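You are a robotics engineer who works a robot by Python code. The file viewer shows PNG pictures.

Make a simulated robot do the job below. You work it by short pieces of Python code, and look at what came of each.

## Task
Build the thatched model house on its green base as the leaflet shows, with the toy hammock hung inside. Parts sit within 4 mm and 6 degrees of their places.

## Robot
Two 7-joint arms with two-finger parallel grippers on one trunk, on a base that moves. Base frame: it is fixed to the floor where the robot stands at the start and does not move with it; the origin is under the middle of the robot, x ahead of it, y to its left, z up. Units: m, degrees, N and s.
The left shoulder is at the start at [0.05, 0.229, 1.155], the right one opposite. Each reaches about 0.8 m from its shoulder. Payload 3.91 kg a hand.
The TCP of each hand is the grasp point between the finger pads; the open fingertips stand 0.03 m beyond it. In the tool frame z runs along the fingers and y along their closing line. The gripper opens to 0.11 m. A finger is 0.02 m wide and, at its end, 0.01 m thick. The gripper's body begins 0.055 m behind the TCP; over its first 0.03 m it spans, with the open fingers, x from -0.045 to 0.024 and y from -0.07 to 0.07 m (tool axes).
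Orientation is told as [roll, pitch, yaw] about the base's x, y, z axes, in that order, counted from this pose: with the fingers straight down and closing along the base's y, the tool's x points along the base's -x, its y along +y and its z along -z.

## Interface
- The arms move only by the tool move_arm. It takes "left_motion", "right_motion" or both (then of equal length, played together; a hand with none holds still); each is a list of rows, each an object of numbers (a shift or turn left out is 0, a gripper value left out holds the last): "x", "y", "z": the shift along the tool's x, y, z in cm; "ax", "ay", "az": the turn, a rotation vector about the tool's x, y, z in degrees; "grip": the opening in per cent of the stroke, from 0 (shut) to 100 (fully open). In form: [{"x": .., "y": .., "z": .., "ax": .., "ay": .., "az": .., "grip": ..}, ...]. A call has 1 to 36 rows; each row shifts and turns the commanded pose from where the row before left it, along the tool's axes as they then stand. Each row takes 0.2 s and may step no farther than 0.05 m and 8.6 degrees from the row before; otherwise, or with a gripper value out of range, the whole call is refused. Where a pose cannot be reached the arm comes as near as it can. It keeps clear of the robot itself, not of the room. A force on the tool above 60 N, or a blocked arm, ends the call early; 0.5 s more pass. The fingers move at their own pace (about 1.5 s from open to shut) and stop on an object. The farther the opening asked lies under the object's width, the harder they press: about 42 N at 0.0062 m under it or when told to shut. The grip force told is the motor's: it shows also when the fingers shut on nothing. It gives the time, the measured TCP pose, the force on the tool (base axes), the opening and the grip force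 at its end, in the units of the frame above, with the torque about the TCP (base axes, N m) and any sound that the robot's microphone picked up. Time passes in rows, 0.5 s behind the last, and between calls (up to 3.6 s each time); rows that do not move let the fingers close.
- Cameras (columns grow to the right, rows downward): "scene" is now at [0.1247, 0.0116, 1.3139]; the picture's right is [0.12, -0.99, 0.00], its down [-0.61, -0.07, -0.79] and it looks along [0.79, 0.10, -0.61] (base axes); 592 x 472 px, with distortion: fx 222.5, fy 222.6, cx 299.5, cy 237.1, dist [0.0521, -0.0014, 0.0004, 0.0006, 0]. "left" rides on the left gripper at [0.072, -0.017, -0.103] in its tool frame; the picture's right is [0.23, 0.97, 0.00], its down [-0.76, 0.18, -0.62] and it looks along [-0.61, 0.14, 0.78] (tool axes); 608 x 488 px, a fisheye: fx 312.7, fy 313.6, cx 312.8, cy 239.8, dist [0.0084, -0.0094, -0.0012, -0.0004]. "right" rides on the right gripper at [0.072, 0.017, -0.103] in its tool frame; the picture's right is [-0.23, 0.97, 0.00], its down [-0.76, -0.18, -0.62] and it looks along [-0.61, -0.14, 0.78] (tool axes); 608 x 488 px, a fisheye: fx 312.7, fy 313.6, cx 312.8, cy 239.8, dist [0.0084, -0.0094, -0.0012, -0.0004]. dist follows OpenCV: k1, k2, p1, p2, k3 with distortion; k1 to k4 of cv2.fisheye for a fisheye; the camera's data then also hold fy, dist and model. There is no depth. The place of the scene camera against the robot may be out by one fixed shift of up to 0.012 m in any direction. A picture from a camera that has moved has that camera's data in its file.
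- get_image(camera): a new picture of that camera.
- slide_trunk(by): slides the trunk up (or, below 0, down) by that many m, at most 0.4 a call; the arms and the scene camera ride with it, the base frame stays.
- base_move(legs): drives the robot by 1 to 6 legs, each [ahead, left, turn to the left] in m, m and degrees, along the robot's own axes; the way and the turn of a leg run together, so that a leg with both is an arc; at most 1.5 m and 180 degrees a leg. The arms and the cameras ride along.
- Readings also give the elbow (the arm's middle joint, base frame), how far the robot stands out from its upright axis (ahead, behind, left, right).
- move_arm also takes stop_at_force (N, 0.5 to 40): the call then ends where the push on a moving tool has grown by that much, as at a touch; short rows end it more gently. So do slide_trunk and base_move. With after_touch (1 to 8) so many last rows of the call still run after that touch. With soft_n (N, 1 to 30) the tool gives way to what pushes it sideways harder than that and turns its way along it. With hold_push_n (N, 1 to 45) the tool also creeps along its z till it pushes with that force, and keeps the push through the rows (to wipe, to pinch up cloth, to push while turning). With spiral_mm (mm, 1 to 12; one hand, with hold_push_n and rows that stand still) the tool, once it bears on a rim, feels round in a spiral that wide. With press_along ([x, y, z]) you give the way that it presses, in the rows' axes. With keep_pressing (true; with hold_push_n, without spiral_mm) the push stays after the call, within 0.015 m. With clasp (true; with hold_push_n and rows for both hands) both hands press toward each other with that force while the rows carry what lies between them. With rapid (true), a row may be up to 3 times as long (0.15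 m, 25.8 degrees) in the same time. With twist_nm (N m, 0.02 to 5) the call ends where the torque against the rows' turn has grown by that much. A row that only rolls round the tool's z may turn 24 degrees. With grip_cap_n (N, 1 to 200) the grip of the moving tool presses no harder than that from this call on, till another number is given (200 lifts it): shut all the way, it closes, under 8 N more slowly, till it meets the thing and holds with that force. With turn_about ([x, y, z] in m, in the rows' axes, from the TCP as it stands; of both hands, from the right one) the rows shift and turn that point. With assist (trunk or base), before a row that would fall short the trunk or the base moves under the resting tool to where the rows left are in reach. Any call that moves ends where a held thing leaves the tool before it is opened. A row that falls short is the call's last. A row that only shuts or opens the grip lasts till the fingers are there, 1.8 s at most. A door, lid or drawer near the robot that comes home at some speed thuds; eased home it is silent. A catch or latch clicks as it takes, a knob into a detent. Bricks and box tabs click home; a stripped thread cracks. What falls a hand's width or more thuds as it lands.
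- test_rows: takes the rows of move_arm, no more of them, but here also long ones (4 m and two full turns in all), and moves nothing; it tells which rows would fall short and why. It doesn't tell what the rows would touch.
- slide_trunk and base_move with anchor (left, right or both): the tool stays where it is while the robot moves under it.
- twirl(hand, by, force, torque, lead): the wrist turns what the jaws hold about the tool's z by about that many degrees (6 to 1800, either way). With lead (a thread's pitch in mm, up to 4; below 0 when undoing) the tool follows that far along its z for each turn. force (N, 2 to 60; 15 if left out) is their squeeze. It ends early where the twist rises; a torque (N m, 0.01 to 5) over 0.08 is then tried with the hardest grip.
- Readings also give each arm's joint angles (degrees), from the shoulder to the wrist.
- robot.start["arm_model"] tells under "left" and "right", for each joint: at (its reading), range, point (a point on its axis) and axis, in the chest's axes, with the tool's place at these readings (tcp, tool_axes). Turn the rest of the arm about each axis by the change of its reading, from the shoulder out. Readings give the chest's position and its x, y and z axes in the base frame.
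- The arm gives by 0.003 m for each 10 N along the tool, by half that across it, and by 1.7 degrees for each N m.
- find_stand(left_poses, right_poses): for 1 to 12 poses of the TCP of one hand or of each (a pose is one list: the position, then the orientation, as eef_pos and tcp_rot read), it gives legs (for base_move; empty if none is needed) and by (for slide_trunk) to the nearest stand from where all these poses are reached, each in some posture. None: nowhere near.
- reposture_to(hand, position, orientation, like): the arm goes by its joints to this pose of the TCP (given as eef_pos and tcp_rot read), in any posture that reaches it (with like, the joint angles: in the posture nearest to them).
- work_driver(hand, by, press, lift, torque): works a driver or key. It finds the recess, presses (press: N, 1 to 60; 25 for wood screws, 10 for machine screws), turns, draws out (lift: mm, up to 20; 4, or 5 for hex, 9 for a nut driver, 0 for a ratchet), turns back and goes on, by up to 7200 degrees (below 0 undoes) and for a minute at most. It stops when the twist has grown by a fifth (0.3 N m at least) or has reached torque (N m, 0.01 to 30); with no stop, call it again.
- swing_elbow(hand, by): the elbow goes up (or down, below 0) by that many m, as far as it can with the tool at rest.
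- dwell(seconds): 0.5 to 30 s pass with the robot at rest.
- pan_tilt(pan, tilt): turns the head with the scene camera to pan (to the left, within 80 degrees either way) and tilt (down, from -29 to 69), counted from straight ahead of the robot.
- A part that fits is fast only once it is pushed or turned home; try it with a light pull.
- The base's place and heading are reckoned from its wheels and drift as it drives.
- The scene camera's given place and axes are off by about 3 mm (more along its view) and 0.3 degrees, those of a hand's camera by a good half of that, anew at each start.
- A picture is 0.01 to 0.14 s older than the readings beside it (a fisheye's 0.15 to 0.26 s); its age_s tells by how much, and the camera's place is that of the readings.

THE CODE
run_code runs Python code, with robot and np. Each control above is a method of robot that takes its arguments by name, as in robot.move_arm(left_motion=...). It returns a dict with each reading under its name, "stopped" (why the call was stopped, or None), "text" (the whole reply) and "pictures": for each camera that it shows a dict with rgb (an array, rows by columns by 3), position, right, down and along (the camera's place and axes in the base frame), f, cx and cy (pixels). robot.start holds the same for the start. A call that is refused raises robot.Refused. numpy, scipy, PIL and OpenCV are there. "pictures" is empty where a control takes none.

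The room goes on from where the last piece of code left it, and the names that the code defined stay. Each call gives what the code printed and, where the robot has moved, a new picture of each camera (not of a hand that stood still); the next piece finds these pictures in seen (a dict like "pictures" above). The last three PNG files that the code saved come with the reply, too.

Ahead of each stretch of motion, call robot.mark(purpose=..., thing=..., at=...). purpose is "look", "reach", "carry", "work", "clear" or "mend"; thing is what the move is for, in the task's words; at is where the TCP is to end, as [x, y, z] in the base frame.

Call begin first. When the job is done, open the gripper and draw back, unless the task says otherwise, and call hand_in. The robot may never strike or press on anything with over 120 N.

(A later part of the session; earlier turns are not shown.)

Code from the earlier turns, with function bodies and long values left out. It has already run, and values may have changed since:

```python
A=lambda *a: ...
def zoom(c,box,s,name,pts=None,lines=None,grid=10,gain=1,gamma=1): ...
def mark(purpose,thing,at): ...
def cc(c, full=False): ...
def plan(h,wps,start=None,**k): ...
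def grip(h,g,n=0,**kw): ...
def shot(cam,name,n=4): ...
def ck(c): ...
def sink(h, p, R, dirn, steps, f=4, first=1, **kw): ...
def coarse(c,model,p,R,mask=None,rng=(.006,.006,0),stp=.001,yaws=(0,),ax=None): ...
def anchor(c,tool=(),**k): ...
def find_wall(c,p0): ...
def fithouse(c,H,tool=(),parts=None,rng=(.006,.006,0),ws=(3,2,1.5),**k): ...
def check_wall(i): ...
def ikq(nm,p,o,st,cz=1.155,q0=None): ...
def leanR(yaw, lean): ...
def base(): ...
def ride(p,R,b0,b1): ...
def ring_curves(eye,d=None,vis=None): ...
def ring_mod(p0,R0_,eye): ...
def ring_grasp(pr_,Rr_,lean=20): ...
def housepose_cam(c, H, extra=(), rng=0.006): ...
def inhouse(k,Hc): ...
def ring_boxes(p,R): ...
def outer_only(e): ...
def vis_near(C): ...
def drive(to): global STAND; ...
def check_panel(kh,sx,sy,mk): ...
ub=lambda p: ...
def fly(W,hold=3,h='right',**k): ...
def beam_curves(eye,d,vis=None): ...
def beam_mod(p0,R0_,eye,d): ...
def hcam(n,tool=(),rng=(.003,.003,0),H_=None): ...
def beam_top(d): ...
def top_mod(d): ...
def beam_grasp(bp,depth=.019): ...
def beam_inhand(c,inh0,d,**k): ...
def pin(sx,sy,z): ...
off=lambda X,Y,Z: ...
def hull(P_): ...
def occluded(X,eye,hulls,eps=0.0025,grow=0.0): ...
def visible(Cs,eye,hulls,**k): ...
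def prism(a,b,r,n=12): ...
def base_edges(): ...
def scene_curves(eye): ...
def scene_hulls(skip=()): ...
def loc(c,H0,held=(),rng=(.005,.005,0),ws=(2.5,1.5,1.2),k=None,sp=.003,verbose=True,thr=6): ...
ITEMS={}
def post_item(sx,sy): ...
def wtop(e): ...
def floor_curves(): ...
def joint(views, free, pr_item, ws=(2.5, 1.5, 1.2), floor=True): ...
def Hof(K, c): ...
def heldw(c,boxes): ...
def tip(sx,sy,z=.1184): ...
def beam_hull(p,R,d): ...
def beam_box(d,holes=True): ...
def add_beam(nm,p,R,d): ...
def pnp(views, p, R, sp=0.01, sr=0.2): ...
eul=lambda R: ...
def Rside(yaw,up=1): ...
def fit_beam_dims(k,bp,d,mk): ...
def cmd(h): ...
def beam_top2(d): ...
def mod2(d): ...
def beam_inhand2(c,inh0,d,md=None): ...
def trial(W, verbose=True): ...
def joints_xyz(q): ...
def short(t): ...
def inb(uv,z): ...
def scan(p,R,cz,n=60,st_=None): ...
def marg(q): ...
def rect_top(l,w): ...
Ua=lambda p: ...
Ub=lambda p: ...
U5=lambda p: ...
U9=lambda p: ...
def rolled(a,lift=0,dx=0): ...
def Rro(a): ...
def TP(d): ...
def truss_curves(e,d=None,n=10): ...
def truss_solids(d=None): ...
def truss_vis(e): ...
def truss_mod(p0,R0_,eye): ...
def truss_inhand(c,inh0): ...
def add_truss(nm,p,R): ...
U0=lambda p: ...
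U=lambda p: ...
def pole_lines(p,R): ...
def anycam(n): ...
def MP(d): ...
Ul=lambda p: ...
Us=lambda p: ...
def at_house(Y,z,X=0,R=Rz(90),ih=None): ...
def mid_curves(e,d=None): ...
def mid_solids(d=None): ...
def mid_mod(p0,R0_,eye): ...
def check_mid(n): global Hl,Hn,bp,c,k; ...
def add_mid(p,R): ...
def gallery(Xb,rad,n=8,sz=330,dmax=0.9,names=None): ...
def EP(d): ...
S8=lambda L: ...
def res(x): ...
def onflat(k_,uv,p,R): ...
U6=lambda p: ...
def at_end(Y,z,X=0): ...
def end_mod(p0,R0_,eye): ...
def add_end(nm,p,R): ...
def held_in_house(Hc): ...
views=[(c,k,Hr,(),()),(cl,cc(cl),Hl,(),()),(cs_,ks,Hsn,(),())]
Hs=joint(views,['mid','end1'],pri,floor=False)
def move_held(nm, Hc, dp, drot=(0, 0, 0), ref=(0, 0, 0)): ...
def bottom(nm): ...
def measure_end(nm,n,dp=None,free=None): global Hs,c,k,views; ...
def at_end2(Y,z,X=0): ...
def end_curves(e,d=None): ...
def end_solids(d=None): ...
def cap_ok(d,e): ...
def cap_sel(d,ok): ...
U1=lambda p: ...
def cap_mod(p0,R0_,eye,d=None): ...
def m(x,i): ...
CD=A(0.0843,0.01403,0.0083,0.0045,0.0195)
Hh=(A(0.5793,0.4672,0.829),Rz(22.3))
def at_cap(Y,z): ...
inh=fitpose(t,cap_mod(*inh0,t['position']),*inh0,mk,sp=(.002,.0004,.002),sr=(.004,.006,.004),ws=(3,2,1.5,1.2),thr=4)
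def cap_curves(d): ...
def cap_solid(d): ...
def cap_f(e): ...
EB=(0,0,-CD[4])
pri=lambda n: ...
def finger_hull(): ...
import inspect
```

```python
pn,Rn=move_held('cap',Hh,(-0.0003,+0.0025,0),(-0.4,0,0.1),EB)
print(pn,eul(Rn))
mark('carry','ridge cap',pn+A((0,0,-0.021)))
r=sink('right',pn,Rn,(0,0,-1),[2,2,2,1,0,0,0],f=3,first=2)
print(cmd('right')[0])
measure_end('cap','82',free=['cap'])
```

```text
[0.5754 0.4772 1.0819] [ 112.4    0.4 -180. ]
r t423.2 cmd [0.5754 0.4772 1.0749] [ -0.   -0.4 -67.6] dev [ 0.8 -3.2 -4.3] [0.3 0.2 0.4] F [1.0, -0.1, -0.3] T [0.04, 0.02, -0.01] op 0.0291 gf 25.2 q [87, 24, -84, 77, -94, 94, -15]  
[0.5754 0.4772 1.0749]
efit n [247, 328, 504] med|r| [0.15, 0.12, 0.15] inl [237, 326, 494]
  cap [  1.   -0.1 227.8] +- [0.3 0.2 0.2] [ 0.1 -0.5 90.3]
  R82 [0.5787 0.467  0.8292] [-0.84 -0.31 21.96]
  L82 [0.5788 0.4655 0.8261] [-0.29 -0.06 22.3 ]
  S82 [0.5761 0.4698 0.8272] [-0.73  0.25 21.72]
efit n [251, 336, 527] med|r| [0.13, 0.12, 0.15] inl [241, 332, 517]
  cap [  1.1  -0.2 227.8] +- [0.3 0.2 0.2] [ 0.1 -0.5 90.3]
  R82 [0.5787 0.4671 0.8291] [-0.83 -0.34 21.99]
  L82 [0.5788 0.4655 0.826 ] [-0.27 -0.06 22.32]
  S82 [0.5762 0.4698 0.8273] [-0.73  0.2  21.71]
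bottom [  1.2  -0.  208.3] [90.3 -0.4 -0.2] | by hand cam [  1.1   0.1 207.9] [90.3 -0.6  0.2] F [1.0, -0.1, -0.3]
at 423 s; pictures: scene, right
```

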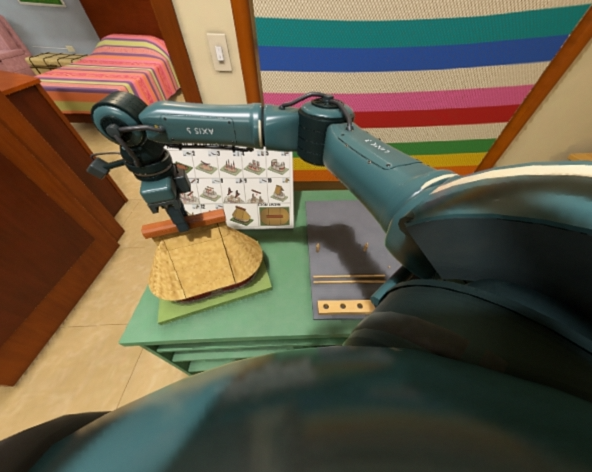

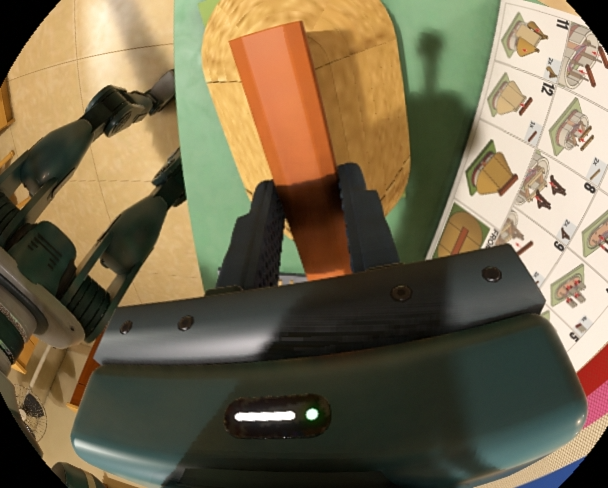

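```python
pn,Rn=move_held('cap',Hh,(-0.0005,0,0),(-0.1,0,-0.2),EB)
r=sink('right',pn,Rn,(0,0,-1),[1.5]*8+[1.2]*6+[0],f=3,first=1)
print(cmd('right')[0])
measure_end('cap','83',free=['cap'])
```

```text
stop; left to go [ 0.   0.  -3.7]
r t426.5 cmd [0.5749 0.4771 1.0595] [ -0.   -0.5 -67.8] dev [-0.3 -2.1 -4.4] [0.6 0.3 0.2] F [-0.7, -0.3, 1.0] T [0.02, 0.0, 0.01] op 0.0291 gf 24.6 q [85, 24, -85, 77, -95, 92, -15] STOP stopped in row 14 (right hand): the force on the tool changed by as much as was asked; the commanded pose now  
[0.5749 0.4771 1.0595]
efit n [246, 274, 518] med|r| [0.16, 0.14, 0.15] inl [241, 272, 513]
  cap [  1.3   0.  213. ] +- [0.2 0.1 0.2] [ 0.2 -0.4 90.1]
  R83 [0.5793 0.4659 0.8286] [-1.15 -0.63 22.  ]
  L83 [0.5792 0.4654 0.8259] [-0.24 -0.08 22.35]
  S83 [0.5769 0.4705 0.8267] [-0.67 -0.06 21.71]
efit n [254, 274, 516] med|r| [0.17, 0.14, 0.15] inl [245, 274, 510]
  cap [  1.4  -0.  213.1] +- [0.3 0.1 0.2] [ 0.1 -0.5 90.2]
  R83 [0.5793 0.4659 0.8284] [-1.18 -0.67 21.97]
  L83 [0.5793 0.4653 0.8258] [-0.27 -0.07 22.33]
  S83 [0.5772 0.4707 0.8267] [-0.61 -0.21 21.69]
bottom [  1.4   0.1 193.6] [90.2 -0.4 -0.2] | by hand cam [  1.2   0.3 193.2] [90.1 -0.9  0.4] F [-0.7, -0.3, 1.0]
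at 426 s; pictures: scene, right
```

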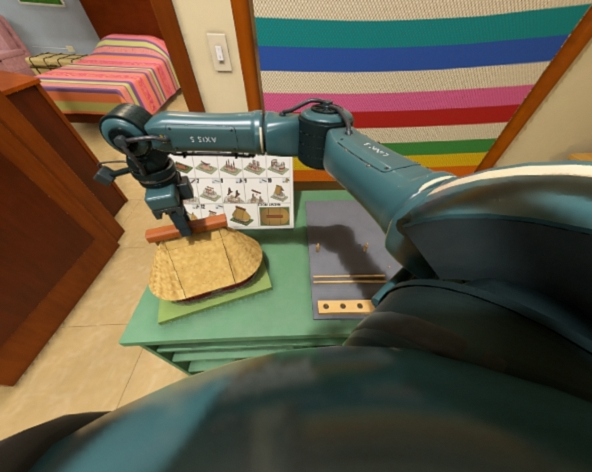

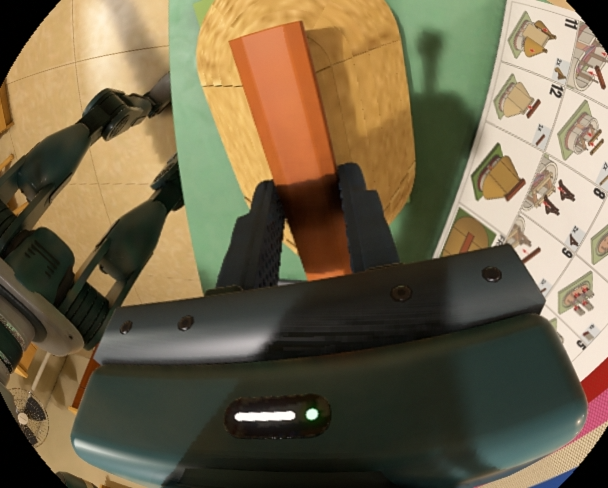

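```python
from PIL import Image
import cv2
def crop_at(c,k,H,pt,half,scale,name):
    pass
cl=views[1][0]; cs=views[2][0]
Image.fromarray(cl['rgb']).resize((1216,976),Image.LANCZOS).save('L83.png')
Image.fromarray(cs['rgb'][190:330,130:290]).resize((1120,980),Image.LANCZOS).save('S83z.png')
```

```text
at 426 s; pictures: L83.png, S83z.png
```

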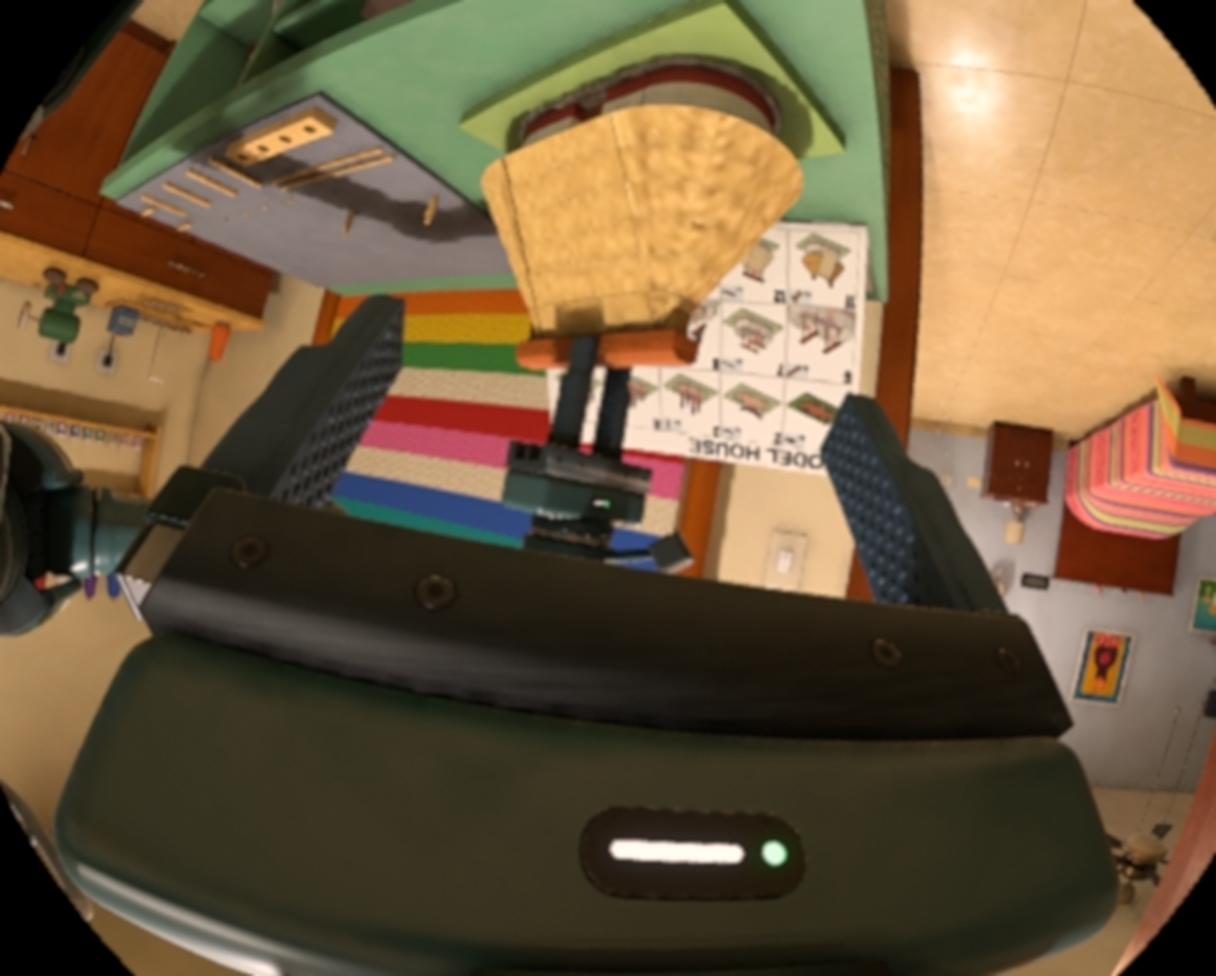

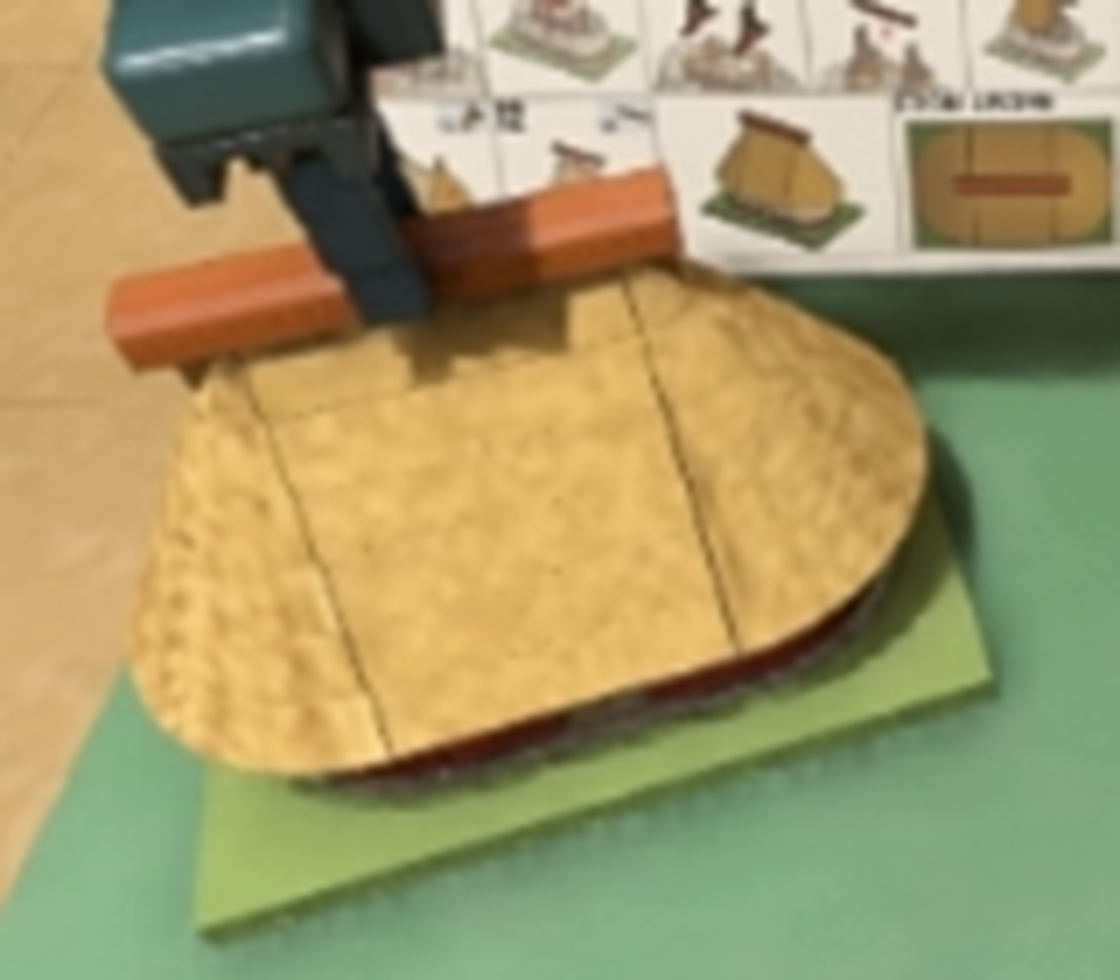

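```python
p,R=cmd('right')
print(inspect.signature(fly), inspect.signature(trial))
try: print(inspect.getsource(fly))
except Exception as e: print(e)
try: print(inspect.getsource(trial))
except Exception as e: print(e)
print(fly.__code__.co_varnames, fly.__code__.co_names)
```

```text
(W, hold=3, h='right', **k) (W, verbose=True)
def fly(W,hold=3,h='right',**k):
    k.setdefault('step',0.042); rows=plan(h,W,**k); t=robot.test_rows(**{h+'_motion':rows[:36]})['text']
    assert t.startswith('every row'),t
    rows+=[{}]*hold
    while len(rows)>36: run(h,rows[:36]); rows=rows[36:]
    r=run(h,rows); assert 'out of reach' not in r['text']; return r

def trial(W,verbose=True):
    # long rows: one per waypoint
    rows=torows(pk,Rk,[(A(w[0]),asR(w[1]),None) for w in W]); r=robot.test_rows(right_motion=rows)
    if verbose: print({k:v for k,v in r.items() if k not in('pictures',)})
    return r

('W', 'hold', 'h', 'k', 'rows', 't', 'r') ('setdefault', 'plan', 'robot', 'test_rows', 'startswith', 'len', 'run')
at 426 s; pictures: none, as the robot has not moved
```

```python
p,R=cmd('right')
W=[(p+A((0,0,0.045)),R),(A((0.535,0.43,1.155)),R)]
rows=plan('right',W,step=0.03)
print(len(rows),robot.test_rows(right_motion=rows)['text'])
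print(rows)
```

```text
6 every row is in reach
[{'x': -0.012402330181685519, 'y': -8.658487338006393e-06, 'z': -1.4211669955191597, 'ax': 1.5307405346647314e-15, 'ay': -3.224349552045861e-15, 'az': 7.071245058653694e-14}, {'x': -0.18541855558339876, 'y': -0.3135335428459522, 'z': -2.5283969756208178, 'ax': 0.0, 'ay': 0.0, 'az': 0.0}, {'x': -0.7351307776910134, 'y': -1.3767161772582939, 'z': -2.0421371097057315, 'ax': 0.0, 'ay': 0.0, 'az': 0.0}, {'x': -0.924628190215979, 'y': -1.746752868241234, 'z': -1.6633695547903744, 'ax': 0.0, 'ay': 0.0, 'az': 0.0}, {'x': -0.7037375285577746, 'y': -1.33020985984879, 'z': -1.2211678029515913, 'ax': 0.0, 'ay': 0.0, 'az': 0.0}, {'x': -0.3753266818974735, 'y': -0.7094452585860115, 'z': -0.6512894949075198, 'ax': 0.0, 'ay': 0.0, 'az': 0.0}]
at 426 s; pictures: scene
```

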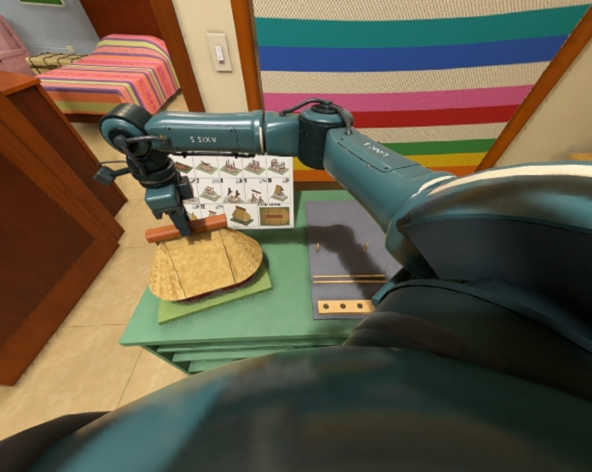

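```python
mark('clear','ridge cap',A((0.535,0.43,1.155)))
grip('right',50,1)
print(ST['right_force'] if 'right_force' in ST else ST.keys())
r=fly(W,hold=3,step=0.03)
c=shot('right','R84'); cl=shot('left','L84'); cs_=shot('scene','S84')
Image.fromarray(cs_['rgb'][190:330,130:290]).resize((1120,980),Image.LANCZOS).save('S84z.png')
Image.fromarray(cl['rgb'][0:220,210:450][::-1,::-1]).resize((1200,1100),Image.LANCZOS).save('L84z.png')
```

```text
r t427.4 cmd [0.5749 0.4771 1.0595] [ -0.   -0.5 -67.8] dev [-0.3 -2.2 -4.4] [0.6 0.3 0.2] F [-0.1, -0.2, -0.8] T [0.0, 0.05, 0.0] op 0.0554 gf 0.1 q [85, 24, -85, 77, -95, 92, -15]  
[-0.1, -0.2, -0.8]
r t429.3 cmd [0.535 0.43  1.155] [ -0.   -0.5 -67.8] dev [ 1.1 -3.8 -2.8] [0.1 0.2 0.2] F [0.1, -0.7, -0.5] T [-0.01, 0.01, -0.01] op 0.0554 gf 0.0 q [93, 30, -79, 93, -86, 102, -4]
at 429 s; pictures: scene, right, S84z.png, L84z.png
```

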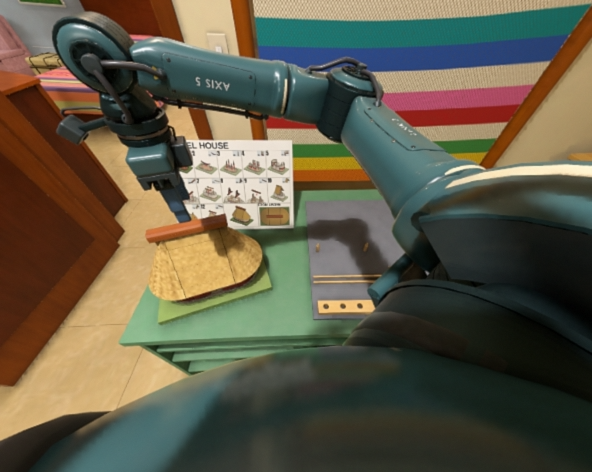

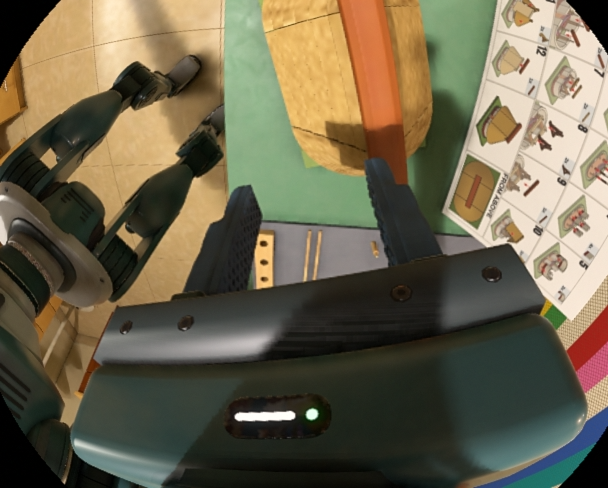

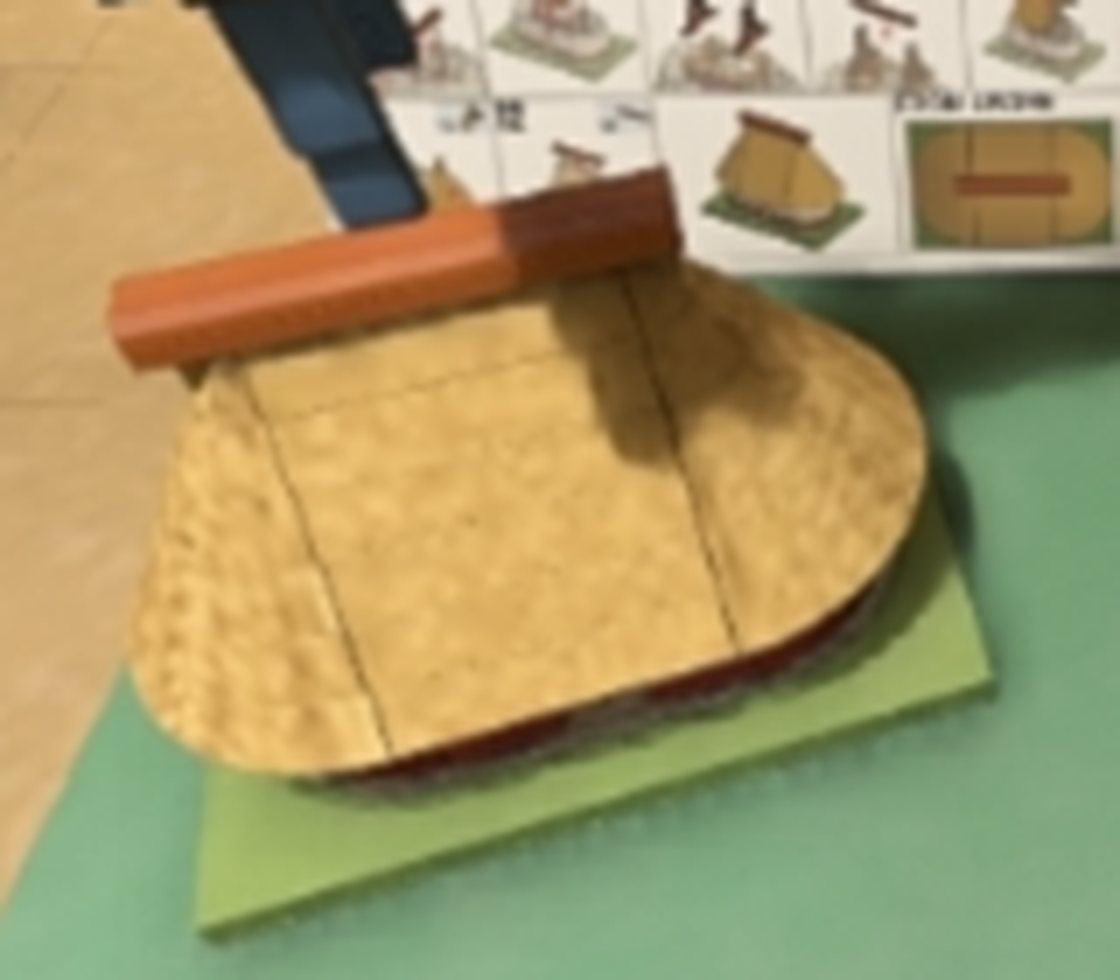

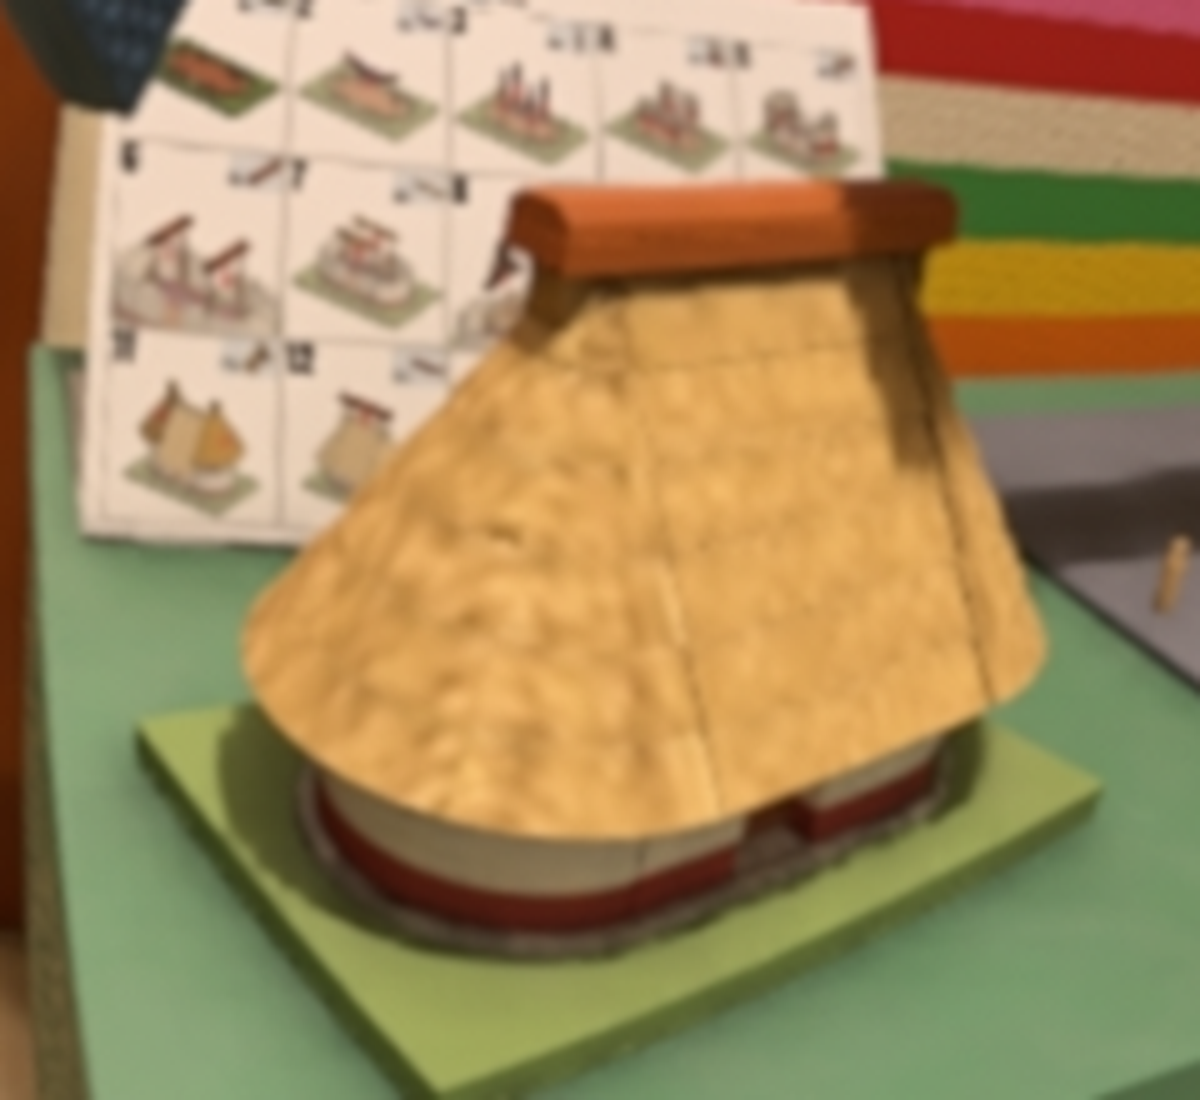

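```python
k=ck(c)
views=[(c,k,Hs[0],(),()),(cl,cc(cl),Hs[1],(),()),(cs_,cc(cs_),Hs[2],(),())]
fr=['mid','end1','end-1','cap']
for n in fr: print(n,(ITEMS[n]['p']*1000).round(1),eul(ITEMS[n]['R']))
H2=joint(views,fr,pri,floor=False,ws=(4,3,2,1.5,1.2))
H2=joint([(v[0],v[1],h,(),()) for v,h in zip(views,H2)],fr,pri,floor=False,ws=(1.5,1.2))
Image.fromarray(cl['rgb'][30:160,40:270][::-1,::-1]).resize((1380,780),Image.LANCZOS).save('mat84.png')
Image.fromarray(c['rgb'][0:300,420:608]).rotate(90,expand=True).resize((1500,940),Image.LANCZOS).save('leaf84.png')
print(ST.get('left_opening'),ST.get('right_opening'))
```

```text
mid [  0.7   0.2 203.5] [90.  -0.2  0. ]
end1 [  0.3  59.9 204.6] [89.7 -0.2 -0.2]
end-1 [  0.6 -60.5 204.4] [-90.5  -0.1  -0.3]
cap [  1.4  -0.  213.1] [90.2 -0.4 -0.2]
efit n [396, 322, 518] med|r| [0.16, 0.12, 0.14] inl [381, 320, 509]
  mid [  1.1  -0.2 203. ] +- [0.5 0.4 0.4] [ 0.5 -0.2 90. ]
  end1 [ -0.2  60.3 204.6] +- [0.6 0.4 0.4] [-0.1 -0.2 89.3]
  end-1 [  0.8 -59.7 202.9] +- [0.6 0.4 0.4] [ -0.2   0.1 -91. ]
  cap [  1.1  -0.6 212.4] +- [0.5 0.4 0.4] [ 0.4 -0.4 90.2]
  R84 [0.5783 0.468  0.8274] [-0.4  -0.47 22.12]
  L84 [0.5788 0.4657 0.8262] [-0.18  0.03 22.34]
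  S84 [0.5772 0.4702 0.8274] [-0.68 -0.17 21.74]
efit n [408, 323, 531] med|r| [0.17, 0.11, 0.14] inl [393, 322, 518]
  mid [  1.6  -0.1 202.8] +- [0.5 0.4 0.4] [ 0.7 -0.2 90. ]
  end1 [ -0.   60.5 204.5] +- [0.6 0.4 0.4] [-0.2 -0.1 89.3]
  end-1 [  1.  -59.2 202.7] +- [0.5 0.4 0.4] [ -0.3  -0.1 -91. ]
  cap [  1.2  -0.4 212.3] +- [0.5 0.4 0.4] [ 0.5 -0.4 90.3]
  R84 [0.578  0.4679 0.8277] [-0.34 -0.4  22.08]
  L84 [0.5783 0.4657 0.8265] [-0.11  0.07 22.38]
  S84 [0.577  0.4701 0.8276] [-0.61 -0.18 21.75]
0.1099 0.0554
at 429 s; pictures: mat84.png, leaf84.png
```

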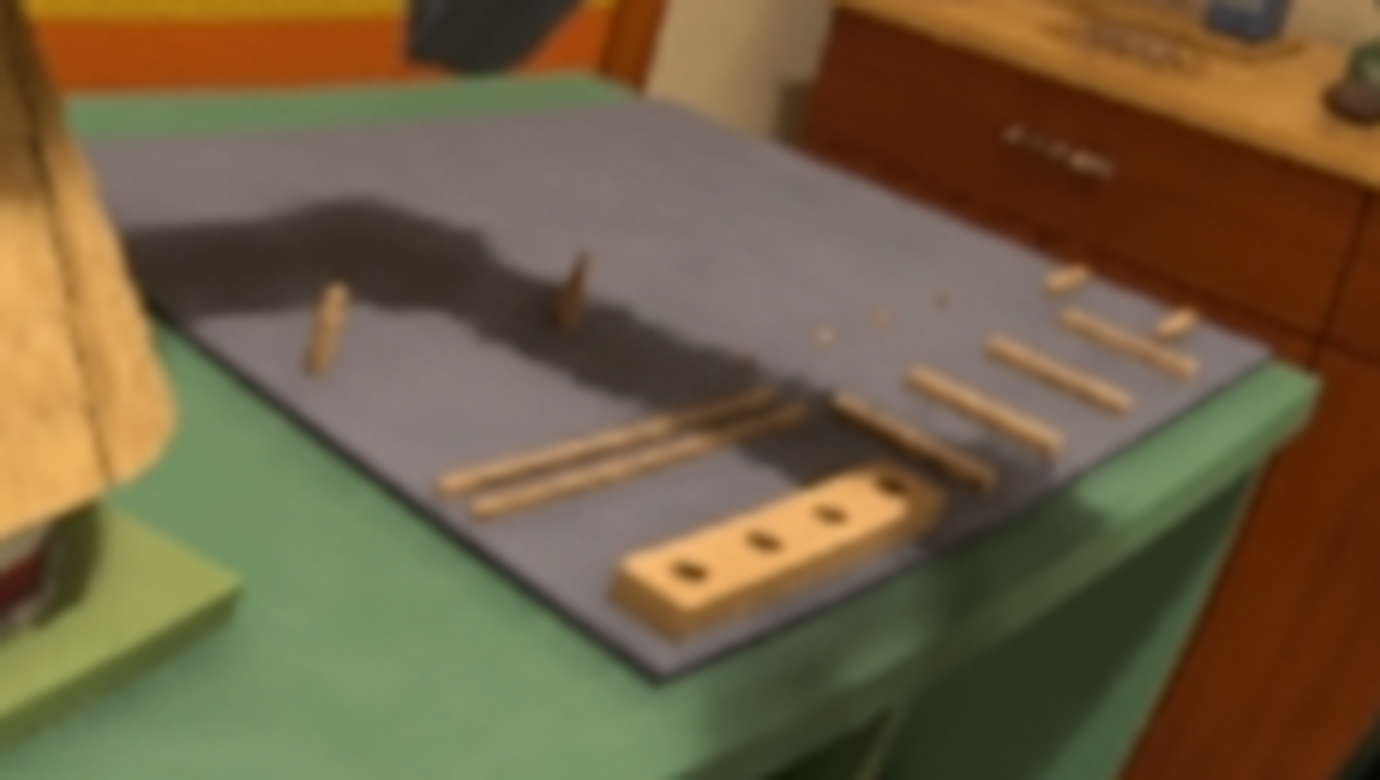

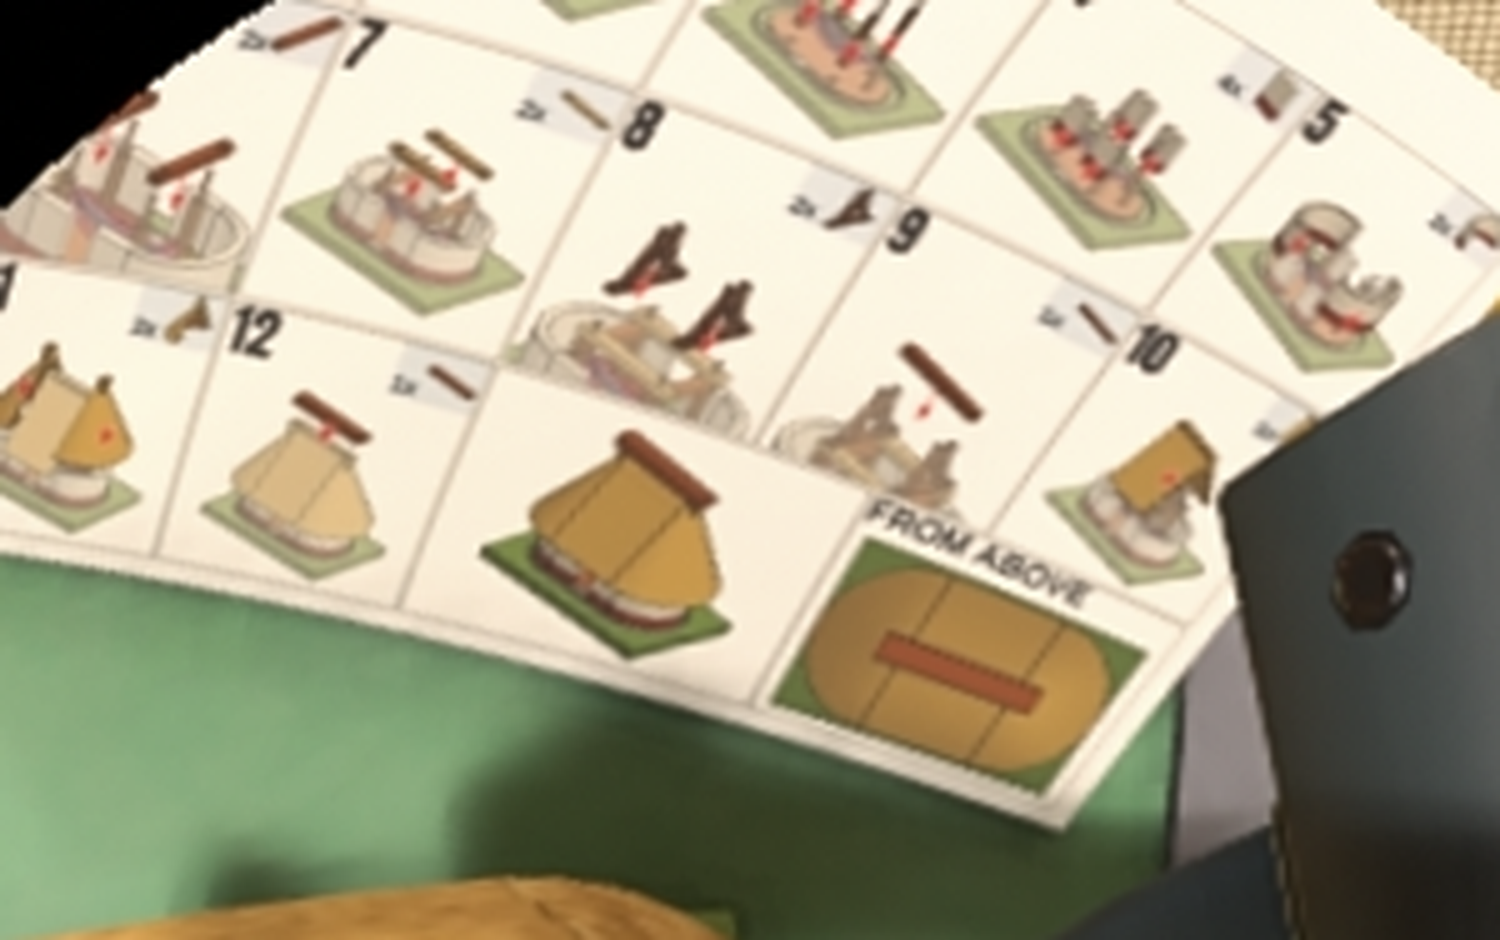

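Request:
hand_in()

```text
Handed in.
```

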